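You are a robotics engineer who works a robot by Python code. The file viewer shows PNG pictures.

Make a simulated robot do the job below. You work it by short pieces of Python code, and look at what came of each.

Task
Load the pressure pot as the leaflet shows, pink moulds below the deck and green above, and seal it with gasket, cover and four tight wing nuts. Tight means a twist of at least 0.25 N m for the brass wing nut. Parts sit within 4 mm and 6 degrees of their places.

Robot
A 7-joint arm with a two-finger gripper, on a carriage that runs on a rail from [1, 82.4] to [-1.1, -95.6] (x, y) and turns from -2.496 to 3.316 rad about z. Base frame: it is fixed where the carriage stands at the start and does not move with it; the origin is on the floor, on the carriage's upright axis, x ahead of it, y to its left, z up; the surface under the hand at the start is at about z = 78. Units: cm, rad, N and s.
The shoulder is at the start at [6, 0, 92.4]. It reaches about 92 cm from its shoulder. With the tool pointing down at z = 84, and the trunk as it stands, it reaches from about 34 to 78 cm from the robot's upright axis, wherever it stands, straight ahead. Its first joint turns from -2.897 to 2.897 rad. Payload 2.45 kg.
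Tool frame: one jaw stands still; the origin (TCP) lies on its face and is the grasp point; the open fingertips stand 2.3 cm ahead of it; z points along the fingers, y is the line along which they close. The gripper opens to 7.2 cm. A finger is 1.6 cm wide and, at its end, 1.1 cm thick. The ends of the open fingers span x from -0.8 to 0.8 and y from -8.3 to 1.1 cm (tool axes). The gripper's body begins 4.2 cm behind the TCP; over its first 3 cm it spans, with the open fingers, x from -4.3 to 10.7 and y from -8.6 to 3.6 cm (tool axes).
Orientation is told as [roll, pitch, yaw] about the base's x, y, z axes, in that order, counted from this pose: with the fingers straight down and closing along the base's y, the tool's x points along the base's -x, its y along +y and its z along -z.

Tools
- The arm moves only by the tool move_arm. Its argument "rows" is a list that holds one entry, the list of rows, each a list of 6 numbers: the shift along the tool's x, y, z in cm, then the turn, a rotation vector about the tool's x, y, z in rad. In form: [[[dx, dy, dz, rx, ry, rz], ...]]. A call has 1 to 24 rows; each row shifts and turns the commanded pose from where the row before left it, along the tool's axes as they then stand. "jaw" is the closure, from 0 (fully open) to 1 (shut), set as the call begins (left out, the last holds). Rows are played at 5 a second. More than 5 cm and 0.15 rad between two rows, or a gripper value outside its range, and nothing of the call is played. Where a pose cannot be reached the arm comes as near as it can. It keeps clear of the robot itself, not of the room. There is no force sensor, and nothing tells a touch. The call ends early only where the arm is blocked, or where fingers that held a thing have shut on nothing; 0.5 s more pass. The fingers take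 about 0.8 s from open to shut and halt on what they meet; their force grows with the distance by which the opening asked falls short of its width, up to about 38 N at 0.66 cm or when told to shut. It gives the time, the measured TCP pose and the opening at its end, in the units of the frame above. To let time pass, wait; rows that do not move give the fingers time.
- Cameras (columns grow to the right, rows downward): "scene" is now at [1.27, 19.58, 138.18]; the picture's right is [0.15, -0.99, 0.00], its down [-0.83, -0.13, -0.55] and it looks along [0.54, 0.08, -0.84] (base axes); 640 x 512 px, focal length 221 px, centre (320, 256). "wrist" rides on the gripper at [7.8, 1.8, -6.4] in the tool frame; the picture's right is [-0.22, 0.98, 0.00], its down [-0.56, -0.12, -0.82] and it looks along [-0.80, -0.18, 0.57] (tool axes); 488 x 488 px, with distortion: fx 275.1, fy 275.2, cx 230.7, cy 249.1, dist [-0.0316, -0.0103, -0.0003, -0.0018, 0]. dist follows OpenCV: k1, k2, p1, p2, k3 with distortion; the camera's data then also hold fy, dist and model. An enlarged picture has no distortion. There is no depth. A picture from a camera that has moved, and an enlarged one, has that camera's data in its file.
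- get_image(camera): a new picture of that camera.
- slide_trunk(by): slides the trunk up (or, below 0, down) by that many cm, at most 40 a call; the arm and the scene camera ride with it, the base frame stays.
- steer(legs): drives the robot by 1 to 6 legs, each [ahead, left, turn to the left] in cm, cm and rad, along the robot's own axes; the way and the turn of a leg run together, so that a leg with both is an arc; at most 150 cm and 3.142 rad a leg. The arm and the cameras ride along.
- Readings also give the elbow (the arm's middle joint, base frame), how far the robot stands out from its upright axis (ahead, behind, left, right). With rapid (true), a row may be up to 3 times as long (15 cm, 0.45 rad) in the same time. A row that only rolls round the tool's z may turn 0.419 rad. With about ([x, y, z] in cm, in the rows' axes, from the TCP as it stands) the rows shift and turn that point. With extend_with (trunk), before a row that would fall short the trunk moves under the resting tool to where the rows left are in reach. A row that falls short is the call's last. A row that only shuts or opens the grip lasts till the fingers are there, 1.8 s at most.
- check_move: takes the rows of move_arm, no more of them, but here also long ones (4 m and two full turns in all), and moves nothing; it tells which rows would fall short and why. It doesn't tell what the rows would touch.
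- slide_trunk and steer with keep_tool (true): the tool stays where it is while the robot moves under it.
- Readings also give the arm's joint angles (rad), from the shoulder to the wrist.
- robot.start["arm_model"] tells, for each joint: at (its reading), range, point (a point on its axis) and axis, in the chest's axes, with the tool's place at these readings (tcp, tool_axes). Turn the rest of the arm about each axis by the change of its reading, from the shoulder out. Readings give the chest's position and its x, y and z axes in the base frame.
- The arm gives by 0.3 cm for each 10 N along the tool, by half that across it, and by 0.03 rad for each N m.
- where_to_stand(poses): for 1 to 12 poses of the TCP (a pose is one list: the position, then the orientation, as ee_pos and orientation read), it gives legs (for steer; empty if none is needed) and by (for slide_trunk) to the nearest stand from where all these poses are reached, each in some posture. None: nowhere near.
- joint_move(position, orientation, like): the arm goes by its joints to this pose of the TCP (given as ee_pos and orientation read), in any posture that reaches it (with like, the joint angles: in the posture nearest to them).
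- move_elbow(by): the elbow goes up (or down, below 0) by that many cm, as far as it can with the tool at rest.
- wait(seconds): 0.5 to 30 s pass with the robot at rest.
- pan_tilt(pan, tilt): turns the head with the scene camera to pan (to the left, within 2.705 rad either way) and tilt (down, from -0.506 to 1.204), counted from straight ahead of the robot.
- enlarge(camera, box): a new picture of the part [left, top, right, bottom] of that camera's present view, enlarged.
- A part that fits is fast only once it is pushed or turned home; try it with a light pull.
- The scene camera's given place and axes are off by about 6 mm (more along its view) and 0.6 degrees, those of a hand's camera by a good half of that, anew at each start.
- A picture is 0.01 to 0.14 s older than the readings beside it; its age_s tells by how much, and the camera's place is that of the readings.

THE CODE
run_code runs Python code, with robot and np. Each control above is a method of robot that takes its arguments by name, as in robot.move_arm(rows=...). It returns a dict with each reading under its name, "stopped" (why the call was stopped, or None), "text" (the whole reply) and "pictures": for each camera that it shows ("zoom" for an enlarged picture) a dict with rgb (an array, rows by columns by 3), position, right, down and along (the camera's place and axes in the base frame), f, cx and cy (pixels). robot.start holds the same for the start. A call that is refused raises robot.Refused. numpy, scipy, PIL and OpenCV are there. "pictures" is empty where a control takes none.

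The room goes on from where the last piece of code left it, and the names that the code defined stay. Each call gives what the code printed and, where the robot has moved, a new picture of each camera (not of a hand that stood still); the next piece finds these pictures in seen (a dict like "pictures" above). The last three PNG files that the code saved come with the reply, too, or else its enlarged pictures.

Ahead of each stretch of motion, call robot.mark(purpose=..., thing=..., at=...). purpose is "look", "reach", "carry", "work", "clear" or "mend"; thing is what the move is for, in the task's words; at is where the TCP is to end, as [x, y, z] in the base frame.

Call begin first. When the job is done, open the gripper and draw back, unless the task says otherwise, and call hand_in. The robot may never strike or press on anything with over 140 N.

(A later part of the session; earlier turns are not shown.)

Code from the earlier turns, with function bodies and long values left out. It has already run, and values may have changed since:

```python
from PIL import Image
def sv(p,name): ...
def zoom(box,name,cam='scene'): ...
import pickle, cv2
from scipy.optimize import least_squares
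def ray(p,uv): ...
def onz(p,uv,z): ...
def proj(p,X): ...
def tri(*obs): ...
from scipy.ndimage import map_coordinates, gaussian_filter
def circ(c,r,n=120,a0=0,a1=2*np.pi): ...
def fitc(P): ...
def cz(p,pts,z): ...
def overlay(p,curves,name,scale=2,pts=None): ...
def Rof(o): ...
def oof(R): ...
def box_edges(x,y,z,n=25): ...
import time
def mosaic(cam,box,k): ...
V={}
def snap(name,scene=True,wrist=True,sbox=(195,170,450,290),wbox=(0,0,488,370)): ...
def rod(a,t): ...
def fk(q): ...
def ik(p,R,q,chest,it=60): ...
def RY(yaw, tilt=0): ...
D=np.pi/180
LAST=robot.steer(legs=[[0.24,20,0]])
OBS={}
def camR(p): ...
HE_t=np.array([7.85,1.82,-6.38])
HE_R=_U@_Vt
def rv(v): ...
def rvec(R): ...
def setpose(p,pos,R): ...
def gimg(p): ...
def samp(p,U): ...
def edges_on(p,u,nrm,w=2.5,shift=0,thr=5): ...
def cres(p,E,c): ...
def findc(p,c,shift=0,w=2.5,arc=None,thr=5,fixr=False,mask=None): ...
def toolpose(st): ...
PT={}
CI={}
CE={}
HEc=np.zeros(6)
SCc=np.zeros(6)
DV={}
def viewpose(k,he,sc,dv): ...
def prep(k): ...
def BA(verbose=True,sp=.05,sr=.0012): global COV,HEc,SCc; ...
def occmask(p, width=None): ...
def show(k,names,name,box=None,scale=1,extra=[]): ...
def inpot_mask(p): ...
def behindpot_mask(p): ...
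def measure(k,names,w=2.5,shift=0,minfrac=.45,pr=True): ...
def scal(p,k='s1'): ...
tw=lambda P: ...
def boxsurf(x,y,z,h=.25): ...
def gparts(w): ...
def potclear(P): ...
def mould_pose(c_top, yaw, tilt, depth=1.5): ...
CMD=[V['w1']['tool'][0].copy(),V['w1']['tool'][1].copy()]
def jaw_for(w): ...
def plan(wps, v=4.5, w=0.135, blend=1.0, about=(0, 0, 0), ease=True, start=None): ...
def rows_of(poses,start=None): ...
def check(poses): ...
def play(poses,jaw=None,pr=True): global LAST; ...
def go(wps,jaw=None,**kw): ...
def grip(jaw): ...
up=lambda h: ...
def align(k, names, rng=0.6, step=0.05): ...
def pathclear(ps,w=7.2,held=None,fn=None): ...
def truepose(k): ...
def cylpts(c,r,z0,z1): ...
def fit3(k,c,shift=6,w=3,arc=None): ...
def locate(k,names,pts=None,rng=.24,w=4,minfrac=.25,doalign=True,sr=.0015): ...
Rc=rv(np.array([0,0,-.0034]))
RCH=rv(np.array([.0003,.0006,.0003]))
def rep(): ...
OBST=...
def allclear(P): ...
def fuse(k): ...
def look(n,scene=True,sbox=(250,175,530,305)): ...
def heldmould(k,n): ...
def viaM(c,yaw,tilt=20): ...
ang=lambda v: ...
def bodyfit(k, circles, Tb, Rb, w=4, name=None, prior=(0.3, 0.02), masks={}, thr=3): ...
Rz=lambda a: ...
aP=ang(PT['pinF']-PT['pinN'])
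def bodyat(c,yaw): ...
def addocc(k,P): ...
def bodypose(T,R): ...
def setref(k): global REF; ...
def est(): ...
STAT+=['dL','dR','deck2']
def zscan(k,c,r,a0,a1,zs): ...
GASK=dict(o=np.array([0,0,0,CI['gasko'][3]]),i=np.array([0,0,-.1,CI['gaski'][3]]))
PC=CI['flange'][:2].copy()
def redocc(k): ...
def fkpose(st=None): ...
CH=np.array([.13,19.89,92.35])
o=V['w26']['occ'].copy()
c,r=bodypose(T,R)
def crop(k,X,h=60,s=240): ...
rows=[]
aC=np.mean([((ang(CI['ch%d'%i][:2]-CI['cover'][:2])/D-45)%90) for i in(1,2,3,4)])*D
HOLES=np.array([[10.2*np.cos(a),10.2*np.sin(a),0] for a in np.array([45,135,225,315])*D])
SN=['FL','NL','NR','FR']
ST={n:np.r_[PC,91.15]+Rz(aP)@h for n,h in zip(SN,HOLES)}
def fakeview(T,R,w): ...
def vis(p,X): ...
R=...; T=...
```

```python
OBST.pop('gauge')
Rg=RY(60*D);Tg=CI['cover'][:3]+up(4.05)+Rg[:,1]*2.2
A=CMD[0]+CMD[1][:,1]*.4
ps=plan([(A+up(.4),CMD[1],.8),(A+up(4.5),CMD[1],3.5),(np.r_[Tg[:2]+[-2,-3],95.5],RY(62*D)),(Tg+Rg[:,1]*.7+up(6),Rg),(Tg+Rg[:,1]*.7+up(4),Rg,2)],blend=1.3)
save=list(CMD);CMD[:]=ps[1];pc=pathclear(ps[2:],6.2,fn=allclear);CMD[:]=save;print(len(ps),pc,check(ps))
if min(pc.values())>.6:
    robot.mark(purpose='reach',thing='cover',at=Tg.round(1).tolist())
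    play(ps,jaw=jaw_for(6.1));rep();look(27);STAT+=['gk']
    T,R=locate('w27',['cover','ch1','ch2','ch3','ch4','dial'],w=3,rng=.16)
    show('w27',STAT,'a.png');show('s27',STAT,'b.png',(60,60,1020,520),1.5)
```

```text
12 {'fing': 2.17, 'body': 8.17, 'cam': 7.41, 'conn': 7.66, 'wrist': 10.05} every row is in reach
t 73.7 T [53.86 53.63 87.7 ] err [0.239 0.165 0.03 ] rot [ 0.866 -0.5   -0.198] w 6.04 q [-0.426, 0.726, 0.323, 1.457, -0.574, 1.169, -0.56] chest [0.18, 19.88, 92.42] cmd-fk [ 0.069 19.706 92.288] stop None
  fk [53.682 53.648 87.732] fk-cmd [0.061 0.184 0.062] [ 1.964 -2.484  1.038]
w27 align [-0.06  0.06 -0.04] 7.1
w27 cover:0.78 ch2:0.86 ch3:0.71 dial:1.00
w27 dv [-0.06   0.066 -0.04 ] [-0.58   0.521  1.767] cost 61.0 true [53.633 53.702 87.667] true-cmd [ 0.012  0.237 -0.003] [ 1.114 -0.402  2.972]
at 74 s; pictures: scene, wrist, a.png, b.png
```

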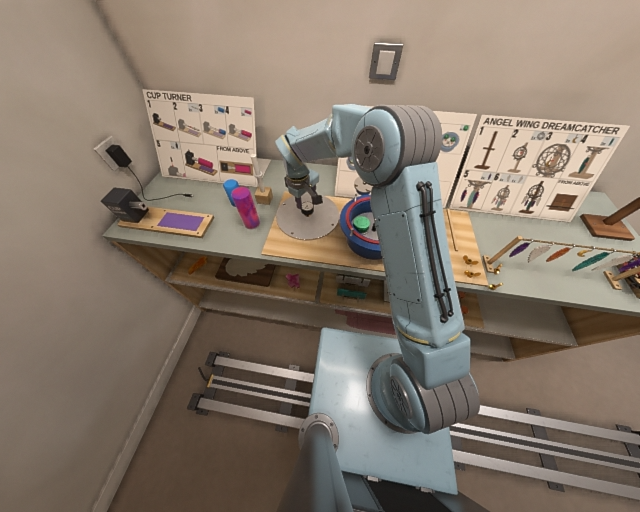

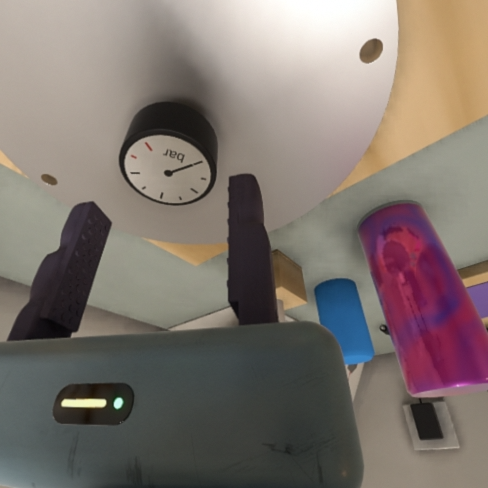

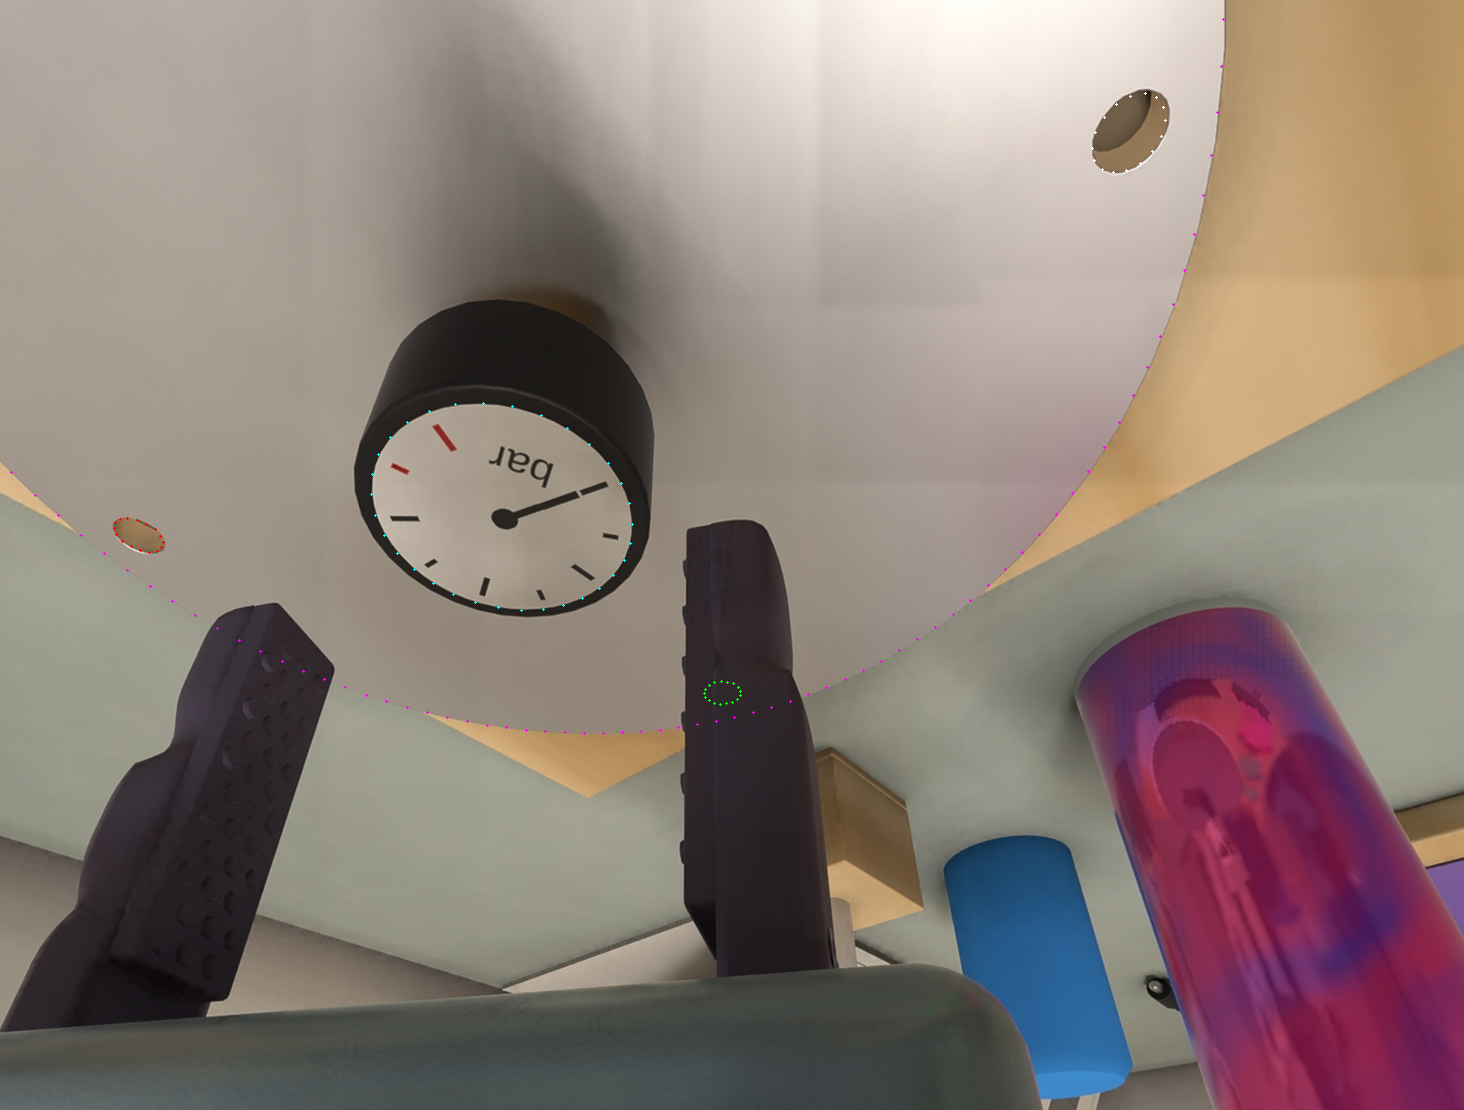

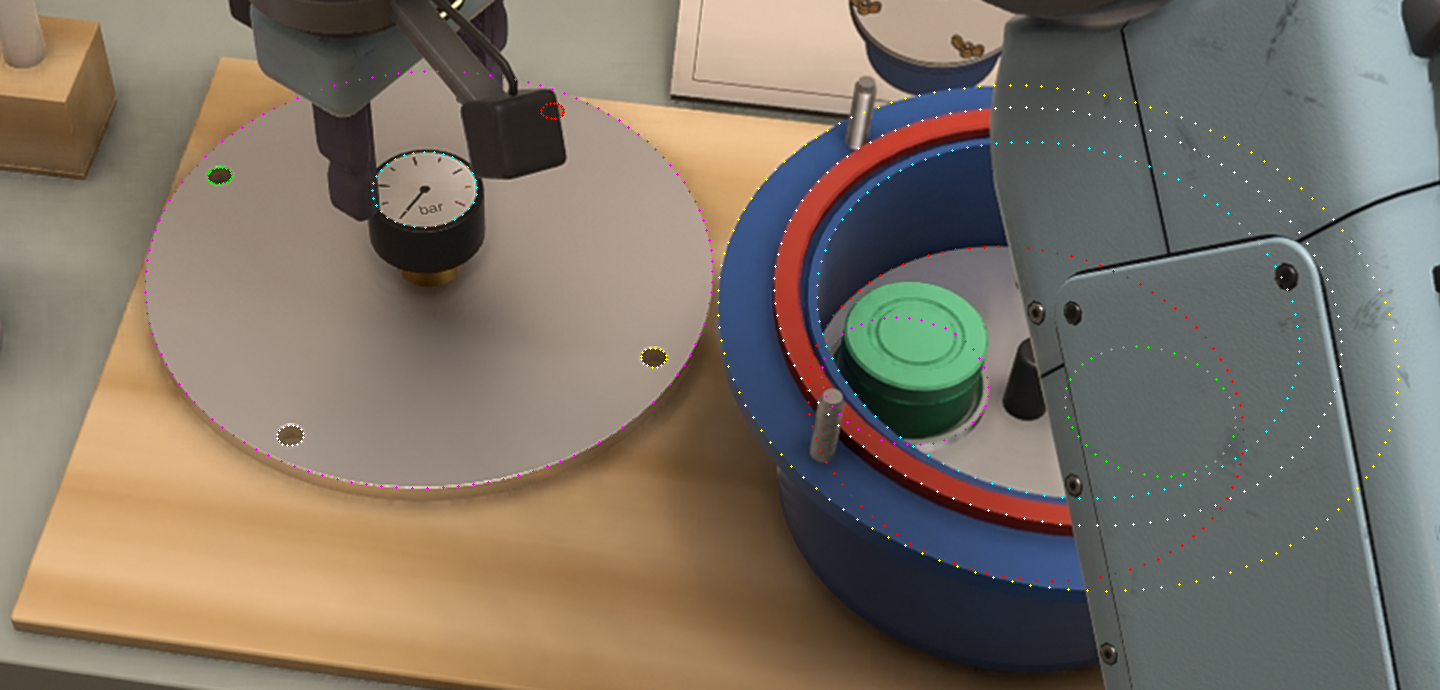

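```python
CMD[0]=CMD[0]+[.05,.17,.02]
go([(Tg+Rg[:,1]*.55+up(1.8),Rg,2.),(Tg,Rg,1.)]);rep()
grip(1.0);rep();look(28,scene=False)
COV=dict(rim=np.array([0,0,0,11.392]),dial=np.array([0,0,CI['dial'][2]-CI['cover'][2],2.02]),**{SN[i]:np.r_[h,.515] for i,h in enumerate(HOLES)})
COVER=COV
T,R=V['w28']['tool'];Tb,Rb=bodyfit('w28',COVER,Rz(-aC)@(T-CI['cover'][:3]),Rz(-aC)@R,name='a.png');print(Tb,oof(Rb),Rb.T@-Tb)
```

```text
t 74.8 T [54.18 53.09 83.79] err [-0.047 -0.025  0.12 ] rot [2.731 0.735 1.804] w 6.04 q [-0.417, 0.778, 0.314, 1.489, -0.564, 1.072, -0.527] chest [0.18, 19.89, 92.42] cmd-fk [ 0.196 19.938 92.223] stop None
  fk [54.161 53.067 83.797] fk-cmd [-0.066 -0.048  0.127] [ 2.454 -0.274  2.044]
t 75.9 T [54.2  53.05 83.78] err [-0.027 -0.065  0.11 ] rot [-1.599  3.231  0.799] w 4.53 q [-0.419, 0.78, 0.312, 1.485, -0.565, 1.082, -0.531] chest [0.18, 19.88, 92.42] cmd-fk [ 0.226 19.952 92.245] stop None
  fk [54.131 53.052 83.775] fk-cmd [-0.096 -0.062  0.105] [-2.148  4.803  1.365]
bodyfit [-0.013  0.032 -0.074] [-1.309  0.004  0.384] cost 36.5 {'rim': 41, 'dial': 70, 'NL': 60, 'FR': 44}
[-1.385  1.802  4.062] [0.001 0.005 0.624] [-0.092 -2.277  4.059]
at 76 s; pictures: scene, wrist, a.png
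```

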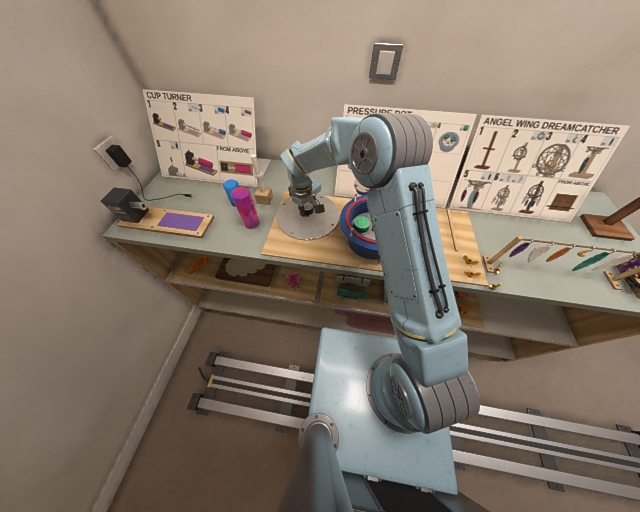

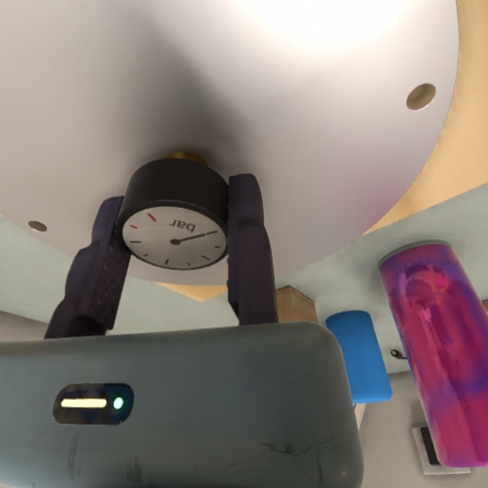

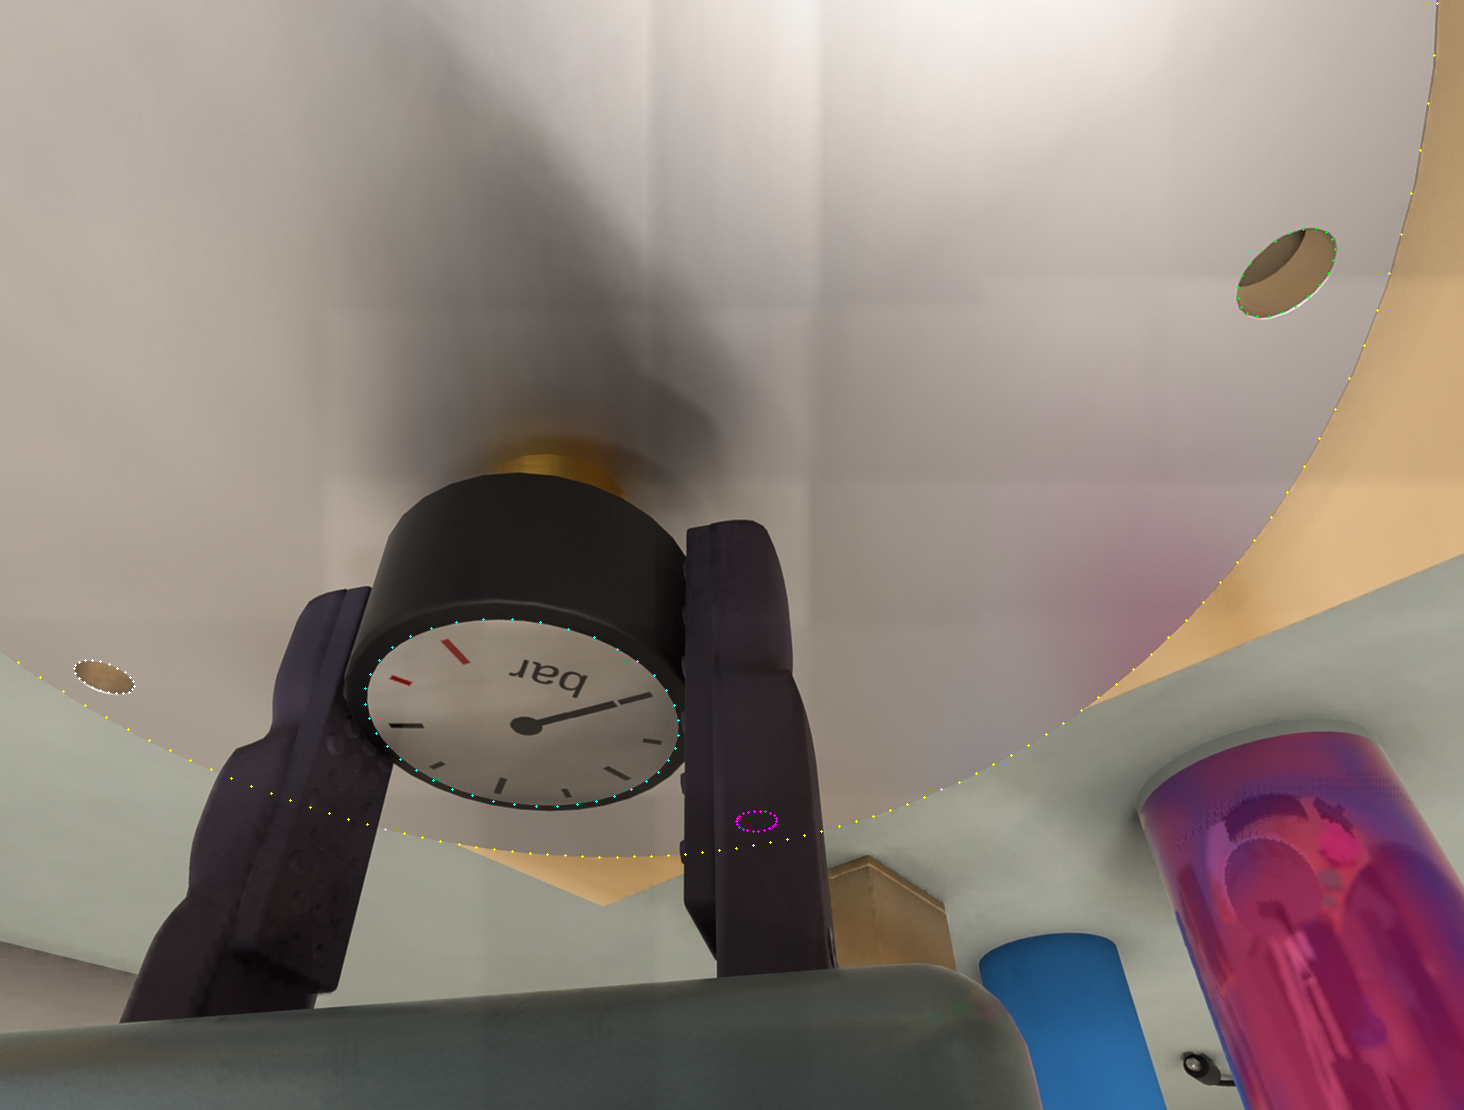

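```python
held=(np.vstack([circ([0,0,z],r,200) for z in(0,-.6) for r in(4,6,8,9,10,11.4)])-Tb)@Rb
ps=plan([(CMD[0]+up(1.5),CMD[1],1.5),(CMD[0]+up(14.8),CMD[1],3.5),(*bodyat(np.r_[PC,94.6],aP),3.5),(*bodyat(np.r_[PC,92.8],aP),.8)],blend=1.4)
pc=pathclear(ps,4.5,held,allclear);print(len(ps),pc,check(ps))
robot.mark(purpose='carry',thing='cover',at=bodyat(np.r_[PC,89.57],aP)[0].round(1).tolist())
if min(pc.values())>.6:
    play(ps);rep();look(29)
    Tb,Rb=bodyfit('w29',COVER,Tb,Rb,name='a.png');T,R=V['w29']['tool'];c,r=bodypose(T,R);print(c,r/D)
    show('s29',['flange'],'b.png',(480,0,1060,480),2,extra=[(circ(cc,cc[3],int(12+10*cc[3]))-Tb)@Rb@R.T+T for cc in COVER.values()])
```

```text
16 {'fing': 5.38, 'body': 10.11, 'cam': 4.67, 'conn': 10.4, 'wrist': 9.58, 'held': 1.2} every row is in reach
t 79.4 T [47.59 30.47 96.64] err [ 0.184 -0.243 -0.222] rot [ 2.397  2.932 -3.368] w 4.53 q [-0.087, 0.265, 0.204, 1.927, -0.368, 1.131, -0.6] chest [0.23, 19.89, 92.42] cmd-fk [ 0.133 20.026 92.409] stop None
  fk [47.403 30.577 96.803] fk-cmd [-0.003 -0.136 -0.059] [ 2.539  5.611 -3.716]
bodyfit [-0.004 -0.007  0.006] [-0.046  0.864  0.613] cost 29.8 {'rim': 41, 'dial': 70, 'NL': 54, 'FR': 44}
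[48.785 28.748 92.677] [ 0.096  0.21  -0.848]
at 79 s; pictures: scene, wrist, a.png, b.png
```

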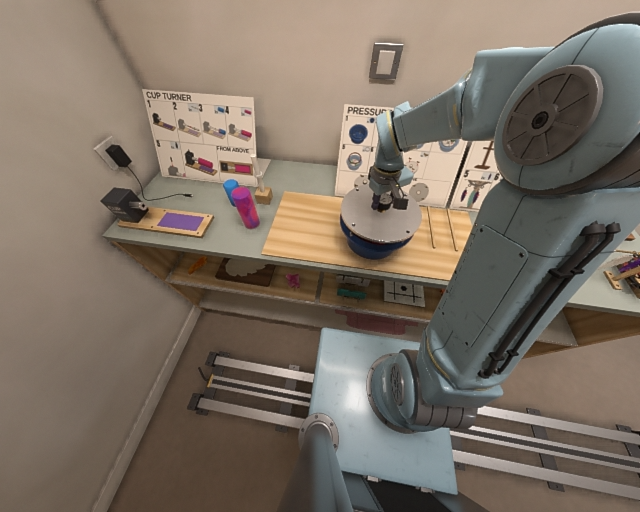

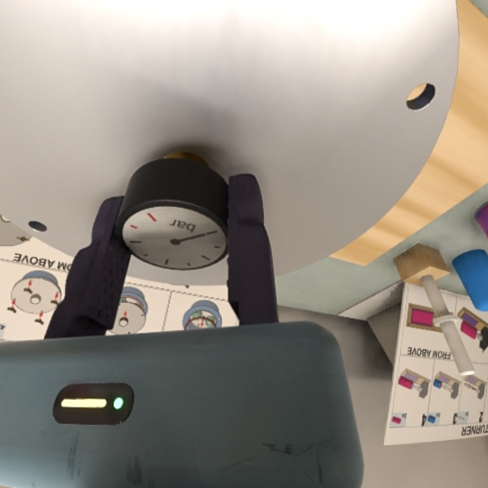

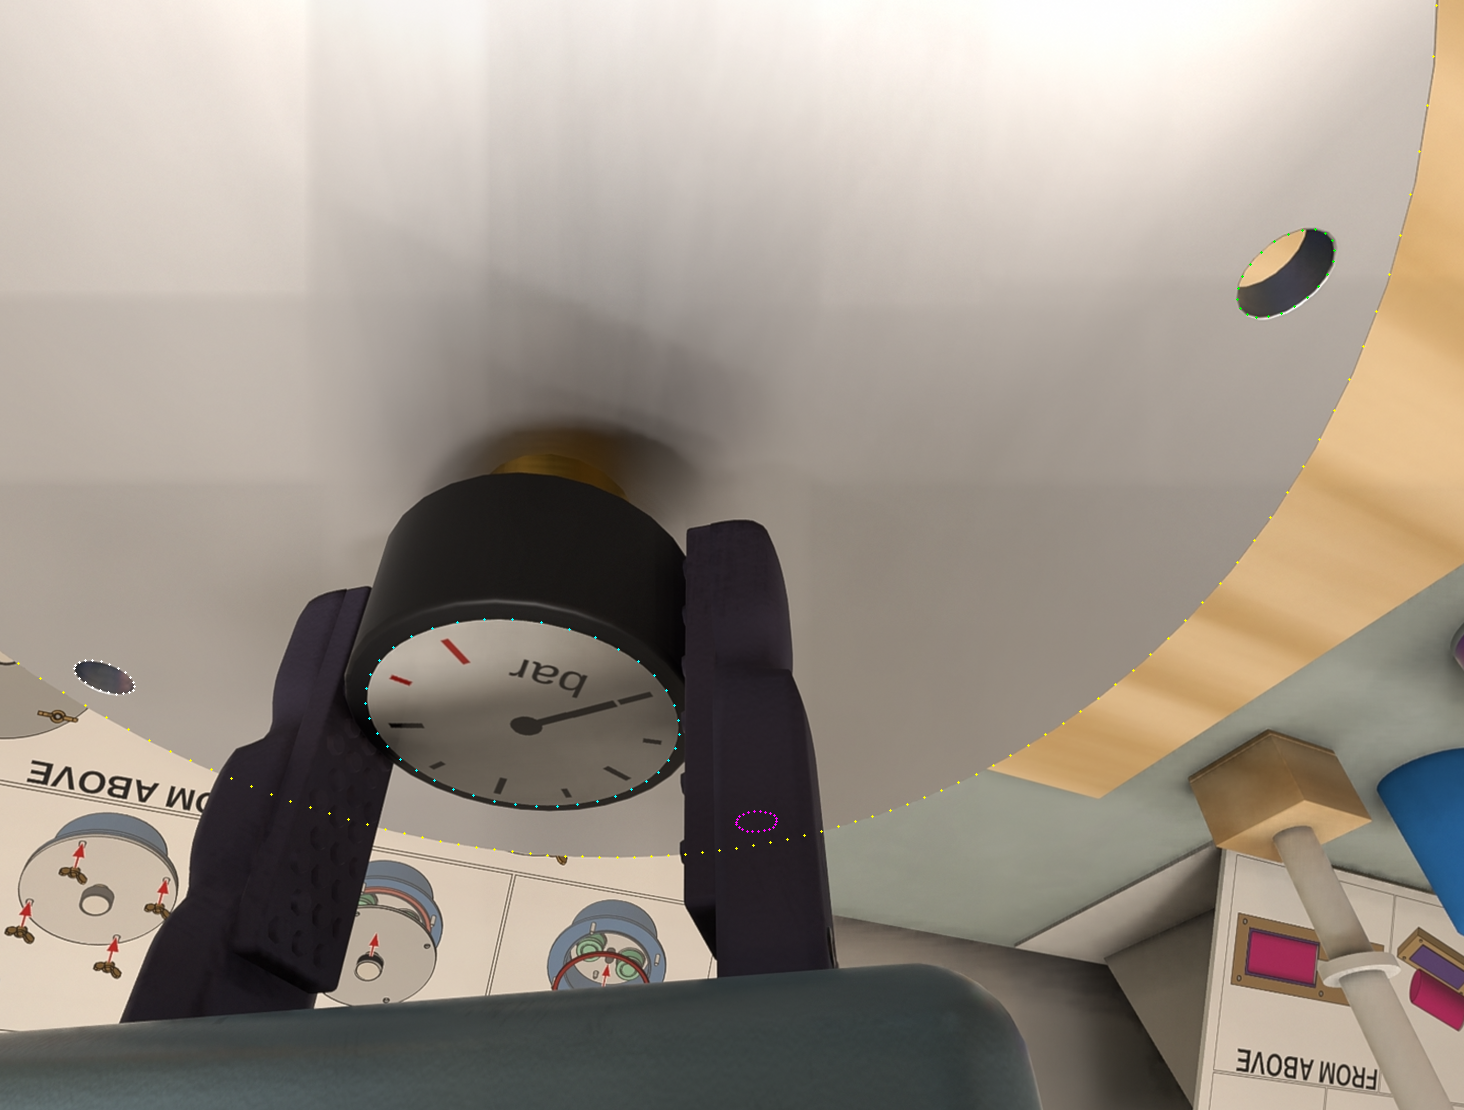

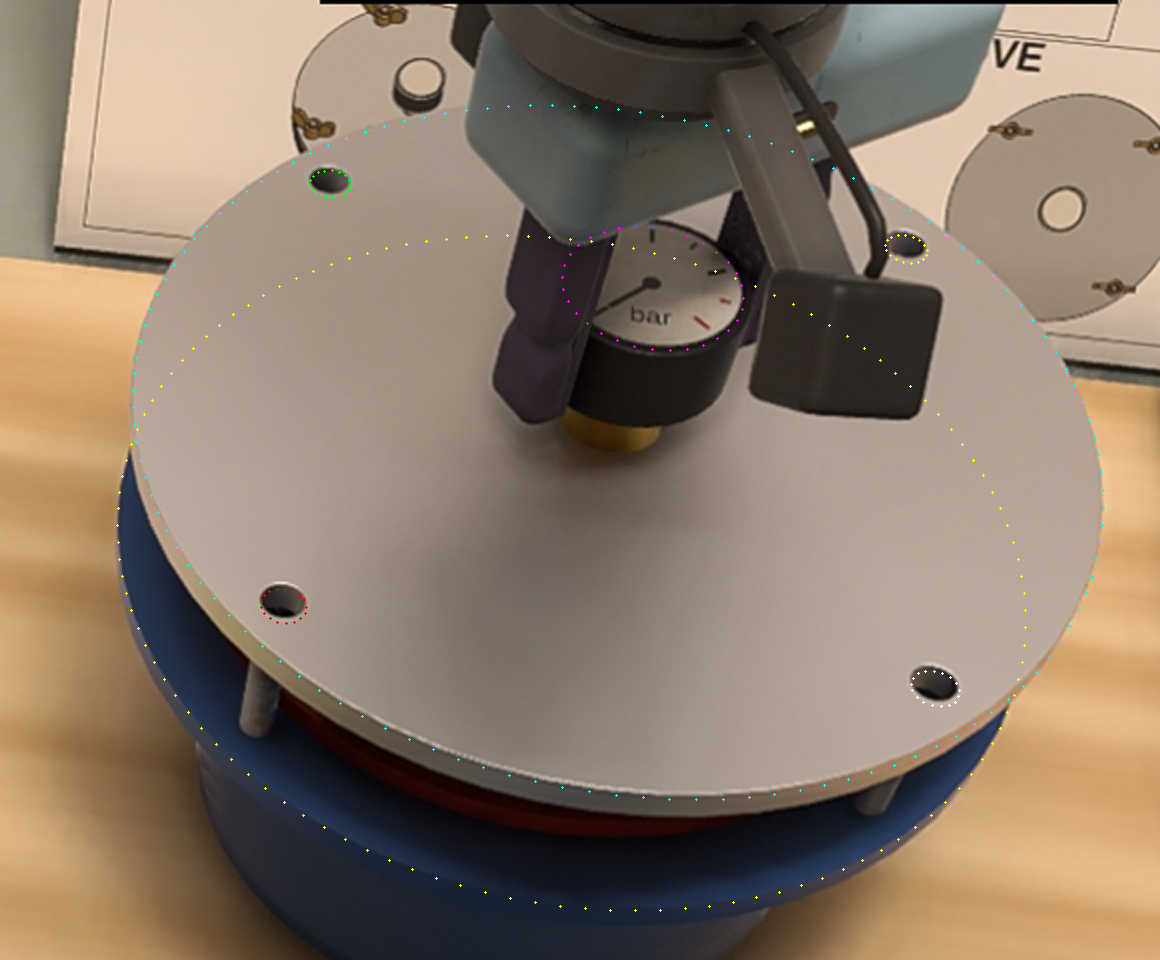

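```python
La=PT['leafA'];Lb_=tri((V['w1'],(1229,691)),(V['s1'],(688,39)),(V['s0'],(713,37)));Lc=tri((V['w1'],(981,834)),(V['w0'],(1332,799)),(V['w29'],(95,903)));print(La,Lb_,Lc)
LN=np.cross(Lb_[0]-La,Lc[0]-La);LN/=np.linalg.norm(LN);LE1=np.cross([0,0,1],LN);LE1/=np.linalg.norm(LE1);LE2=np.cross(LN,LE1);print(LN)
def patch(p,X,h,s=.04,e1=None,e2=None):
    e1=LE1 if e1 is None else e1;e2=LE2 if e2 is None else e2
    g=np.arange(-h,h+1)*s;P=X+g[None,:,None]*e1+g[:,None,None]*e2
    if ((P.reshape(-1,3)-p['position'])@p['along']).min()<2:return None
    u=proj(p,P.reshape(-1,3));H,W=p['rgb'].shape[:2]
    if u.min()<4 or u[:,0].max()>W-5 or u[:,1].max()>H-5:return None
    if 'occ' in p and p['occ'][u[:,1].astype(int),u[:,0].astype(int)].mean()>.05:return None
    return samp(p,u).mean(-1).reshape(2*h+1,2*h+1).astype(np.float32)
def lmatch(k,X,ref='w1',rng=8,thr=.85):
    a=patch(V[ref],X,16);b=patch(V[k],X,16+rng)
    if a is None or b is None:return None
    a=gaussian_filter(a,1);b=gaussian_filter(b,1);M=cv2.matchTemplate(b,a,cv2.TM_CCOEFF_NORMED);j,i=np.unravel_index(M.argmax(),M.shape)
    if M.max()<thr or min(i,j)==0 or max(i,j)==2*rng:return None
    sub=lambda a,b,c:.5*(a-c)/(a-2*b+c);return proj(V[k],X+.04*((i-rng+sub(*M[j,i-1:i+2]))*LE1+(j-rng+sub(*M[j-1:j+2,i]))*LE2))
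g=cv2.cvtColor(V['w1']['rgb'],cv2.COLOR_RGB2GRAY);mk=np.zeros_like(g);cv2.fillPoly(mk,[np.array([(830,665),(1400,635),(1450,980),(1060,1020),(940,945),(850,945)])],255)
cs=cv2.goodFeaturesToTrack(g,45,.02,22,mask=mk,blockSize=9).reshape(-1,2);LP=[]
for i,uv in enumerate(cs):
    d=ray(V['w1'],uv)[0];X=V['w1']['position']+d*((La-V['w1']['position'])@LN)/(d@LN);n='_L%d'%i
    ms={k:lmatch(k,X) for k in('w0','s0','s1','s2','w10','w12','w21','w29')};ms={k:v for k,v in ms.items() if v is not None}
    if ms:
        PT[n]=X;OBS['w1'][n]=uv;LP.append(n)
        for k,v in ms.items():OBS.setdefault(k,{})[n]=v
        print(n,X,list(ms))
```

```text
[70.737 12.585 82.371] (array([71.924, 32.765, 83.94 ]), [0.016, 0.03, 0.019]) (array([75.06 , 17.522, 90.015]), [0.047, 0.031, 0.074])
[ 0.874 -0.014 -0.486]
_L0 [72.916 17.395 86.159] ['w0', 's1', 's2', 'w29']
_L1 [72.882 14.778 86.172] ['w0', 's0', 's1', 's2', 'w29']
_L2 [73.021 21.369 86.235] ['w0']
_L7 [72.822 19.469 85.931] ['w0', 's1', 's2']
_L8 [76.71  14.854 93.06 ] ['w0']
_L9 [72.13  29.085 84.415] ['s0', 's1', 's2']
_L10 [76.138 18.246 91.934] ['w0']
_L11 [75.112 19.91  90.041] ['w0']
_L12 [75.654 15.216 91.149] ['w0']
_L17 [74.717 17.053 89.41 ] ['w0', 'w29']
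_L22 [71.099 35.407 82.38 ] ['s0', 's1', 's2']
_L26 [76.869 12.929 93.4  ] ['w0']
_L27 [75.1   29.981 89.737] ['w29']
_L30 [70.566 31.907 81.519] ['s0', 's1', 's2']
_L31 [71.793 15.146 84.2  ] ['w0', 's0', 's1', 's2', 'w29']
_L33 [71.718  9.946 84.212] ['w0', 's0', 's1', 's2']
_L38 [69.719 15.166 80.467] ['w0', 's0', 's1', 's2', 'w21']
_L39 [71.726 32.233 83.598] ['s0', 's1', 's2']
_L40 [69.676  9.965 80.535] ['w0', 's0', 's1', 's2']
_L44 [73.468 32.73  86.72 ] ['w29']
at 79 s; pictures: none, as the robot has not moved
```

```python
for kk in [kk for kk in CE if kk[1]=='deck2' and kk[0] in('w23','w24','w25','w26')]:CE.pop(kk)
OBS['w29']['bFL']=(1099,797);OBS.setdefault('w27',{})['bFL']=(588,797)
CI['cover'][:]=CI['cover'];t0=time.time();BA(0,sp=.045,sr=.0013);print(time.time()-t0)
PC=CI['flange'][:2].copy();aP=ang(PT['pinF']-PT['pinN']);print(CI['flange'],aP/D,PT['sNR'],DV['w29'],CI['cover'],CI['dial'])
ST={n:np.r_[PC,CI['flange'][2]+2.8]+Rz(aP)@h for n,h in zip(SN,HOLES)};print(ST)
COVER['dial'][2]=CI['dial'][2]-CI['cover'][2];COVER['dial'][3]=CI['dial'][3]
def sreg(k):
    # register the scene view to s2 by static patches
    a=V['s2']['rgb'].mean(2).astype(np.float32);b=V[k]['rgb'].mean(2).astype(np.float32);out=[]
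    for (x,y,z) in((530,115,79),(85,160,79),(206,105,79),(75,470,79),(965,137,81),(1010,105,82),(636,63,82),(1425,655,79),(1441,562,79),(1305,228,79)):
        t=a[y-22:y+22,x-22:x+22];M=cv2.matchTemplate(b[y-27:y+27,x-27:x+27],t,cv2.TM_CCOEFF_NORMED);j,i=np.unravel_index(M.argmax(),M.shape)
        if M.max()>.93 and 0<i<10 and 0<j<10:
            sub=lambda a,b,c:.5*(a-c)/(a-2*b+c);out.append((onz(V['s2'],(x,y),z),np.array([x+i-5+sub(*M[j,i-1:i+2]),y+j-5+sub(*M[j-1:j+2,i])])))
    p=V[k];DV[k]=DV['s2'].copy()
    def f(d):DV[k]=DV['s2']+np.r_[d,0,0,0];prep(k);return np.r_[np.concatenate([proj(p,X)-u for X,u in out]+[[]])/.2,d/[.02,.05,.1]]
    s=least_squares(f,np.zeros(3),loss='soft_l1');f(s.x);print('sreg',len(out),s.x)
def coverpose(n):
    global Tb,Rb
    kw,ks='w%s'%n,'s%s'%n;sreg(ks);Tb,Rb=bodyfit(kw,COVER,Tb,Rb);T0,R0_=V[kw]['tool']
    ms={a:lmatch(kw,PT[a]) for a in LP};ms={a:v for a,v in ms.items() if v is not None}
    def sview(T,R):
        Rw=R@Rb.T;c=T-Rw@Tb;p={q:V[ks][q] for q in('rgb','f','cx','cy')};p['g']=gimg(V[ks]);setpose(p,Rw.T@(V[ks]['position']-c),Rw.T@camR(V[ks]));return p
    x=np.zeros(6)
    for it in range(2):
        p=sview(T0+x[:3],rv(x[3:])@R0_);Es={}
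        for a,cc in COVER.items():
            r=findc(p,cc,shift=4 if it==0 else 0,w=2.5,thr=3)
            if r and r['frac']>.5:Es[a]=r['E']
        def f(x):
            T,R=T0+x[:3],rv(x[3:])@R0_;p=sview(T,R);q={a:V[kw][a] for a in('f','cx','cy')};setpose(q,*viewpose(kw,HEc,SCc,x))
            return np.concatenate([x/([.06]*3+[.0015]*3)]+[cres(p,E,COVER[a])/(.5*np.sqrt(max(len(E)/10,1))) for a,E in Es.items()]+[(proj(q,PT[a])-v)/1. for a,v in ms.items()])
        s=least_squares(f,x,loss='soft_l1',x_scale=[.05]*3+[.001]*3);x=s.x
    DV[kw]=x;prep(kw);setref(kw);T,R=truepose(kw);c,r=bodypose(T,R)
    print('dv',x[:3],x[3:]*1e3,'cost',round(s.cost,1),list(Es),len(ms),'true-cmd',T-CMD[0]);print('cover',c,r/D,'off',c[:2]-PC,(r[2]-aP)/D)
    for a,h in zip(SN,HOLES):print('  ',a,c+rv(r)@(h-[0,0,.6])-ST[a])
    return c,r
c,r=coverpose(29)
```

```text
HE [ 0.121 -0.015 -0.068] [0.934 1.08  1.635] sd [0.02  0.015 0.084] [0.348 0.365 0.74 ]
SC [-0.629 -0.353  0.147] [0.103 1.445 1.013]
bad []
5.111310243606567
[48.761 28.881 88.348 11.28 ] -0.647372520714405 [41.463 21.78  91.13 ] [ 0.022  0.026  0.021  0.    -0.001  0.001] [56.128 51.989 79.63  11.387] [56.131 51.995 83.676  2.007]
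{'FL': array([56.054, 36.012, 91.148]), 'NL': array([41.63 , 36.175, 91.148]), 'NR': array([41.467, 21.751, 91.148]), 'FR': array([55.891, 21.588, 91.148])}
sreg 5 [ 0.021  0.002 -0.084]
bodyfit [-0.019 -0.003  0.012] [ 0.153 -0.435 -0.187] cost 12.7 {'rim': 41, 'dial': 72, 'NL': 54, 'FR': 44}
dv [ 0.037  0.009 -0.   ] [-0.019 -0.748  0.877] cost 21.3 ['rim', 'dial', 'FL', 'NL', 'NR', 'FR'] 5 true-cmd [ 0.068 -0.148 -0.109]
cover [48.844 28.76  92.666] [ 0.087  0.192 -0.787] off [ 0.083 -0.121] -0.13959940735075033
   FL [ 0.099 -0.138  0.904]
   NL [ 0.099 -0.103  0.953]
   NR [ 0.064 -0.102  0.931]
   FR [ 0.063 -0.137  0.883]
at 79 s; pictures: none, as the robot has not moved
```

```python
def nudge(d,rot=np.zeros(3),c=None):
    Rr=rv(np.array(rot,float));c=CMD[0] if c is None else c
    return c+Rr@(CMD[0]-c)+np.array(d,float),Rr@CMD[1]
go([(*nudge(np.r_[(PC-c[:2])*.65,-.68],(np.array([0,0,aP])-r)*.7,c),.35)]);rep()
look(30);c,r=coverpose(30);z=zoom([335,188,425,260],'a.png')
```

```text
t 80.5 T [47.52 30.8  96.14] err [ 0.182  0.007 -0.037] rot [-0.06   1.594 -4.048] w 4.53 q [-0.094, 0.271, 0.204, 1.939, -0.367, 1.103, -0.581] chest [0.22, 19.89, 92.42] cmd-fk [ 0.077 19.89  92.319] stop None
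  fk [47.391 30.793 96.208] fk-cmd [0.053 0.    0.031] [ 0.927  1.449 -3.338]
sreg 6 [ 0.021 -0.001 -0.083]
bodyfit [-0.     0.001 -0.   ] [-0.119  0.014 -0.093] cost 12.9 {'rim': 44, 'dial': 72, 'NL': 50, 'FR': 44}
dv [ 0.021 -0.052 -0.095] [ 0.013 -0.577 -0.305] cost 20.0 ['rim', 'dial', 'FL', 'NL', 'NR', 'FR'] 4 true-cmd [ 0.111 -0.055 -0.099]
cover [48.84  28.924 92.001] [-0.037 -0.091 -0.796] off [0.079 0.043] -0.1483036108763157
   FL [0.099 0.024 0.26 ]
   NL [0.099 0.061 0.237]
   NR [0.062 0.061 0.246]
   FR [0.061 0.024 0.269]
at 80 s; pictures: scene, wrist, a.png
```

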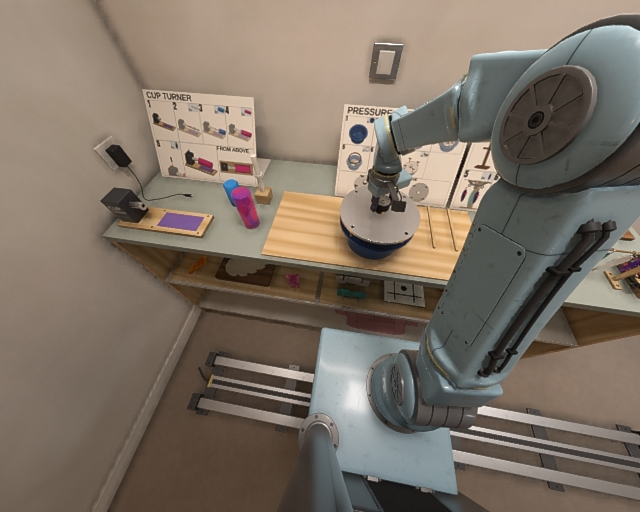

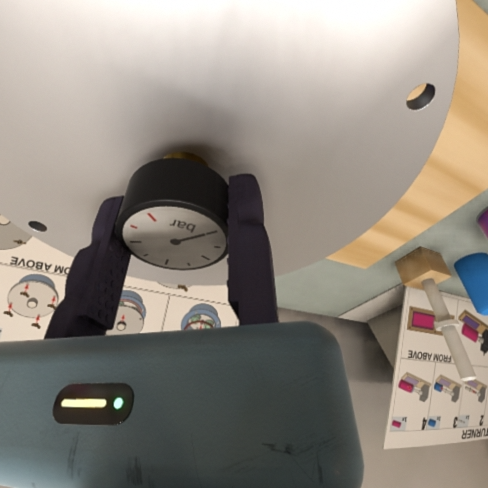

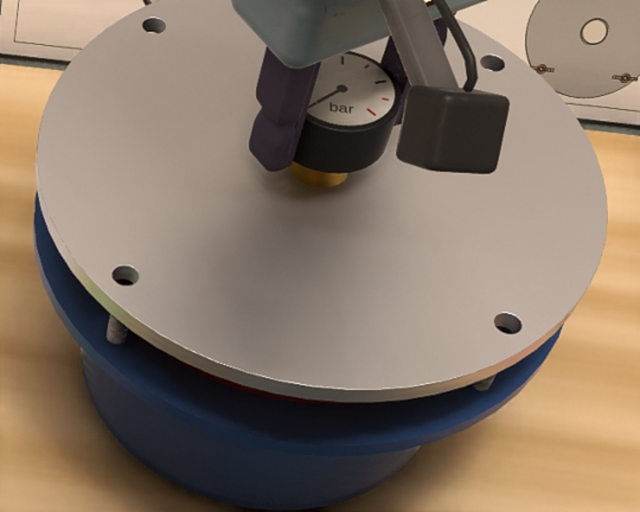

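```python
T1,R1=nudge([-.06,-.02,-.1],[0,0,.002],c)
go([(T1,R1,.15),(T1+up(-.6),R1,.3)]);rep()
look(31);c,r=coverpose(31);z=zoom([335,188,425,260],'a.png');sv(V['w31'],'b.png')
```

```text
t 81.5 T [47.42 30.57 95.53] err [ 0.145 -0.2    0.053] rot [-2.621  3.461  2.957] w 4.53 q [-0.094, 0.279, 0.204, 1.951, -0.367, 1.084, -0.579] chest [0.23, 19.89, 92.42] cmd-fk [ 0.089 19.953 92.294] stop None
  fk [47.315 30.707 95.533] fk-cmd [ 0.041 -0.063  0.056] [-2.599  4.486  2.887]
sreg 7 [ 0.016 -0.001 -0.083]
bodyfit [ 0.002  0.002 -0.   ] [-0.018  0.003 -0.212] cost 12.1 {'rim': 44, 'dial': 72, 'NL': 58, 'FR': 44}
dv [ 0.024  0.009 -0.09 ] [ 0.155 -0.626 -0.639] cost 16.0 ['rim', 'dial', 'FL', 'NL', 'NR', 'FR'] 4 true-cmd [ 0.089 -0.095 -0.051]
cover [48.756 28.858 91.352] [-0.21   0.075 -0.289] off [-0.005 -0.023] 0.3578829491778104
   FL [-0.05   0.02  -0.432]
   NL [-0.051 -0.07  -0.414]
   NR [ 0.039 -0.07  -0.361]
   FR [ 0.04   0.02  -0.379]
at 82 s; pictures: scene, wrist, a.png, b.png
```

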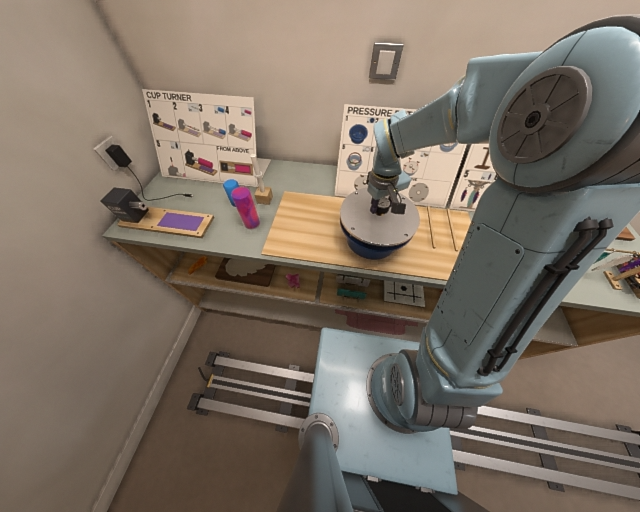

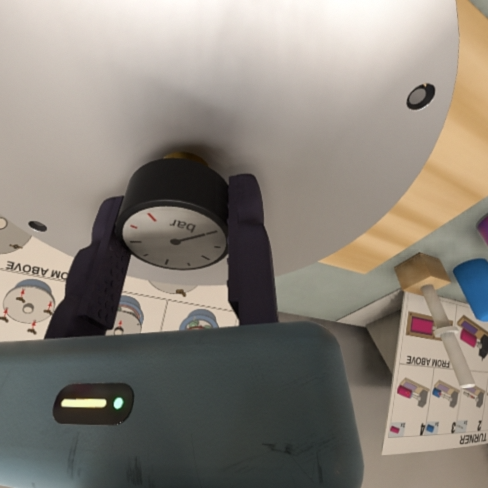

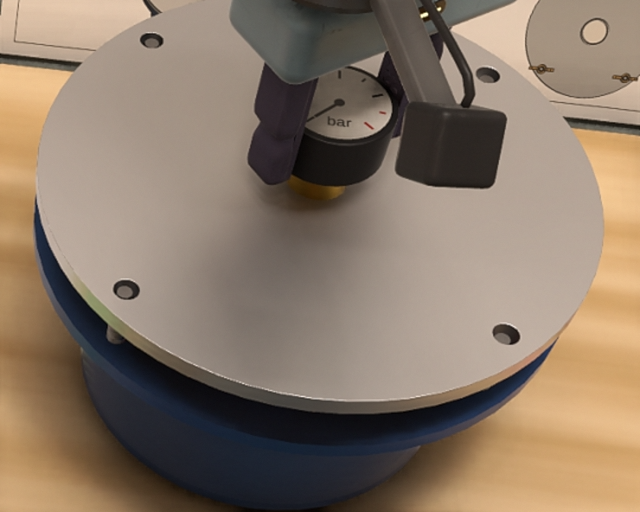

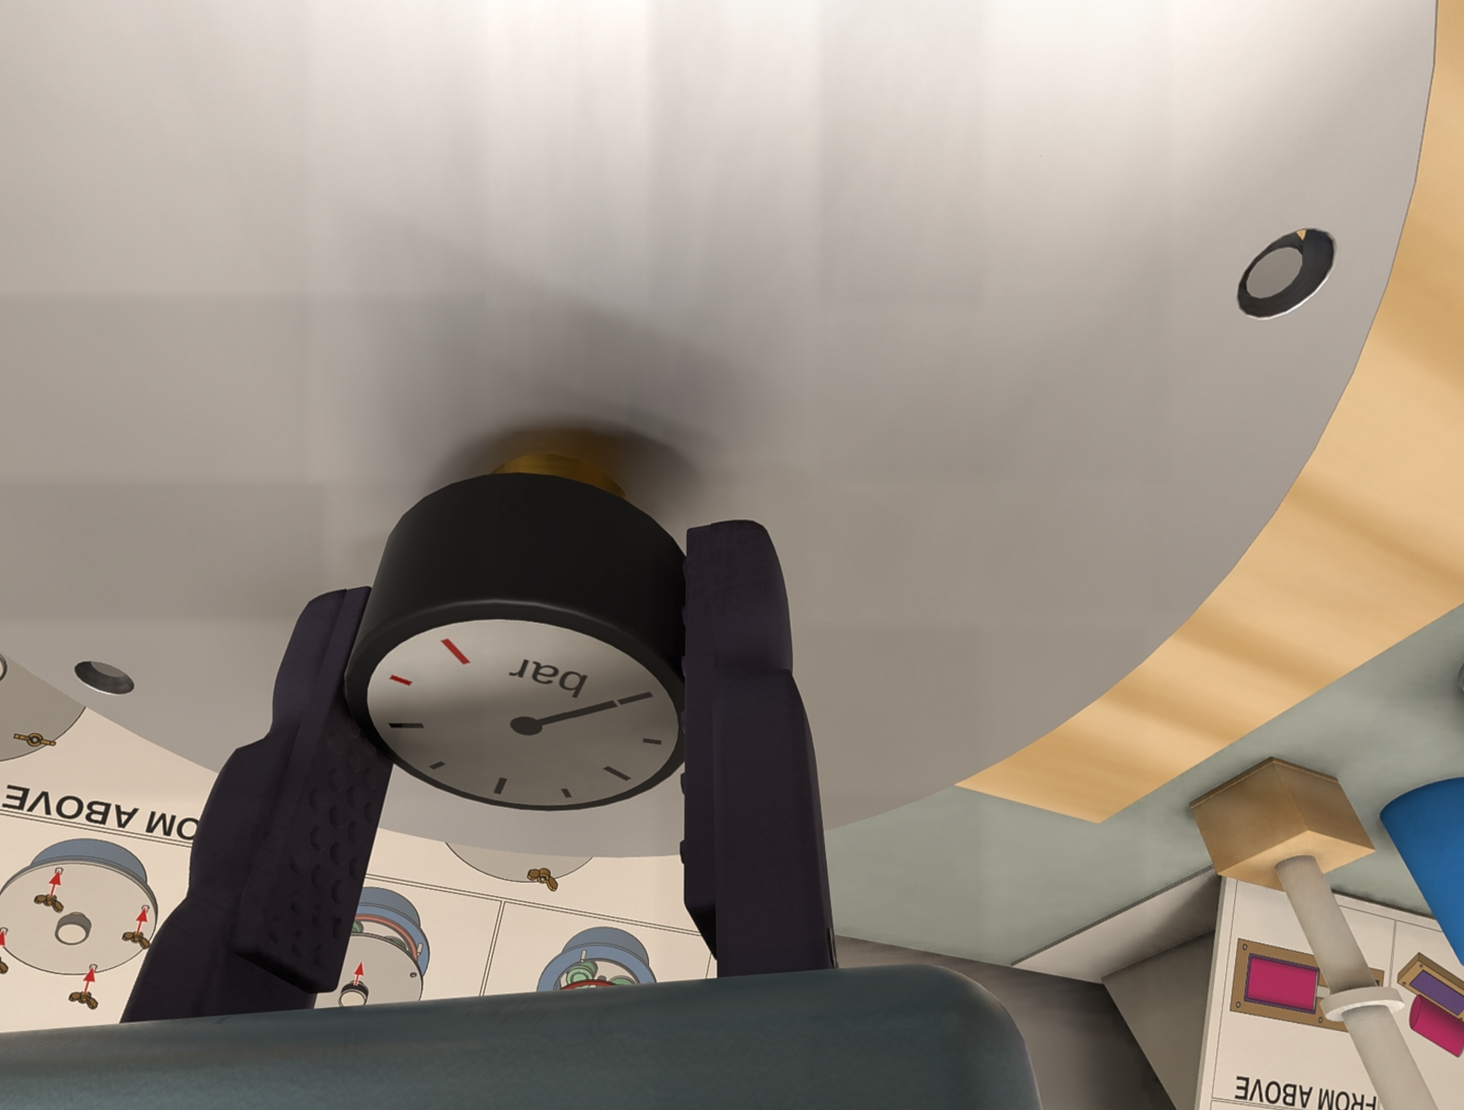

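```python
T1,R1=nudge([0,0,89.56-c[2]-.35],[0,0,-.002],c)
go([(T1,R1,.6)]);rep()
look(32);c,r=coverpose(32)
if abs(c[2]-89.56)<.15:
    robot.mark(purpose='clear',thing='cover',at=[47,31,99]);grip(jaw_for(5.6));rep()
    look(33);c,r=coverpose(33)
z=zoom([335,188,425,260],'a.png')
ims=[]
for n in('na','nb','nc','nd'):
    print(n,PT[n]);ims.append(np.hstack([crop(k,PT[n],V[k]['f']*3.2/((PT[n]-V[k]['position'])@V[k]['along']),320) for k in('s0','s1','w0','w1')]))
Image.fromarray(np.vstack(ims)).save('b.png')
```

```text
t 82.7 T [47.39 30.56 93.83] err [ 0.112 -0.213  0.495] rot [1.328 1.355 2.949] w 4.53 q [-0.096, 0.302, 0.202, 1.979, -0.353, 1.021, -0.555] chest [0.18, 19.89, 92.45] cmd-fk [ 0.084 19.945 91.898] stop None
  fk [47.325 30.718 93.787] fk-cmd [ 0.046 -0.055  0.452] [0.016 3.268 5.552]
sreg 7 [-0.01   0.018 -0.01 ]
bodyfit [ 0.002  0.003 -0.007] [-0.798 -1.002  0.162] cost 11.0 {'rim': 42, 'dial': 72, 'NL': 43, 'FR': 36}
dv [ 0.033  0.035 -0.028] [-0.026 -0.668 -0.289] cost 12.4 ['rim', 'dial', 'FL', 'NL', 'NR', 'FR'] 3 true-cmd [ 0.104 -0.045  0.428]
cover [48.778 28.925 89.691] [ 0.035  0.006 -0.297] off [0.017 0.044] 0.3506763150165216
   FL [-0.027  0.089 -2.054]
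   NL [-0.028  0.001 -2.052]
   NR [ 0.061  0.    -2.061]
   FR [ 0.062  0.088 -2.063]
t 83.3 T [47.31 30.77 93.35] err [ 0.032 -0.003  0.015] rot [ 2.971  2.498 -5.059] w 5.68 q [-0.098, 0.307, 0.201, 1.988, -0.347, 1.002, -0.541] chest [0.18, 19.88, 92.41] cmd-fk [ 0.137 19.881 92.354] stop None
  fk [47.272 30.782 93.332] fk-cmd [-0.007  0.009 -0.004] [ 2.108  1.918 -1.238]
sreg 7 [ 0.004 -0.016 -0.066]
bodyfit [0. 0. 0.] [0. 0. 0.] cost 0.0 {}
dv [ 0.245 -0.096  0.302] [-3.033 11.861  2.956] cost 45.0 ['dial', 'NL', 'NR', 'FR'] 1 true-cmd [ 0.234 -0.084  0.29 ]
cover [48.851 28.874 89.539] [-0.058  0.706 -0.546] off [ 0.09  -0.007] 0.10138264690367399
   FL [ 0.069  0.005 -2.306]
   NL [ 0.07  -0.02  -2.128]
   NR [ 0.096 -0.021 -2.113]
   FR [ 0.095  0.005 -2.29 ]
na [39.18  -1.044 79.953]
nb [44.005 -1.444 79.966]
nc [36.413 -7.312 79.036]
nd [42.415 -9.818 79.007]
at 83 s; pictures: scene, wrist, a.png, b.png
```

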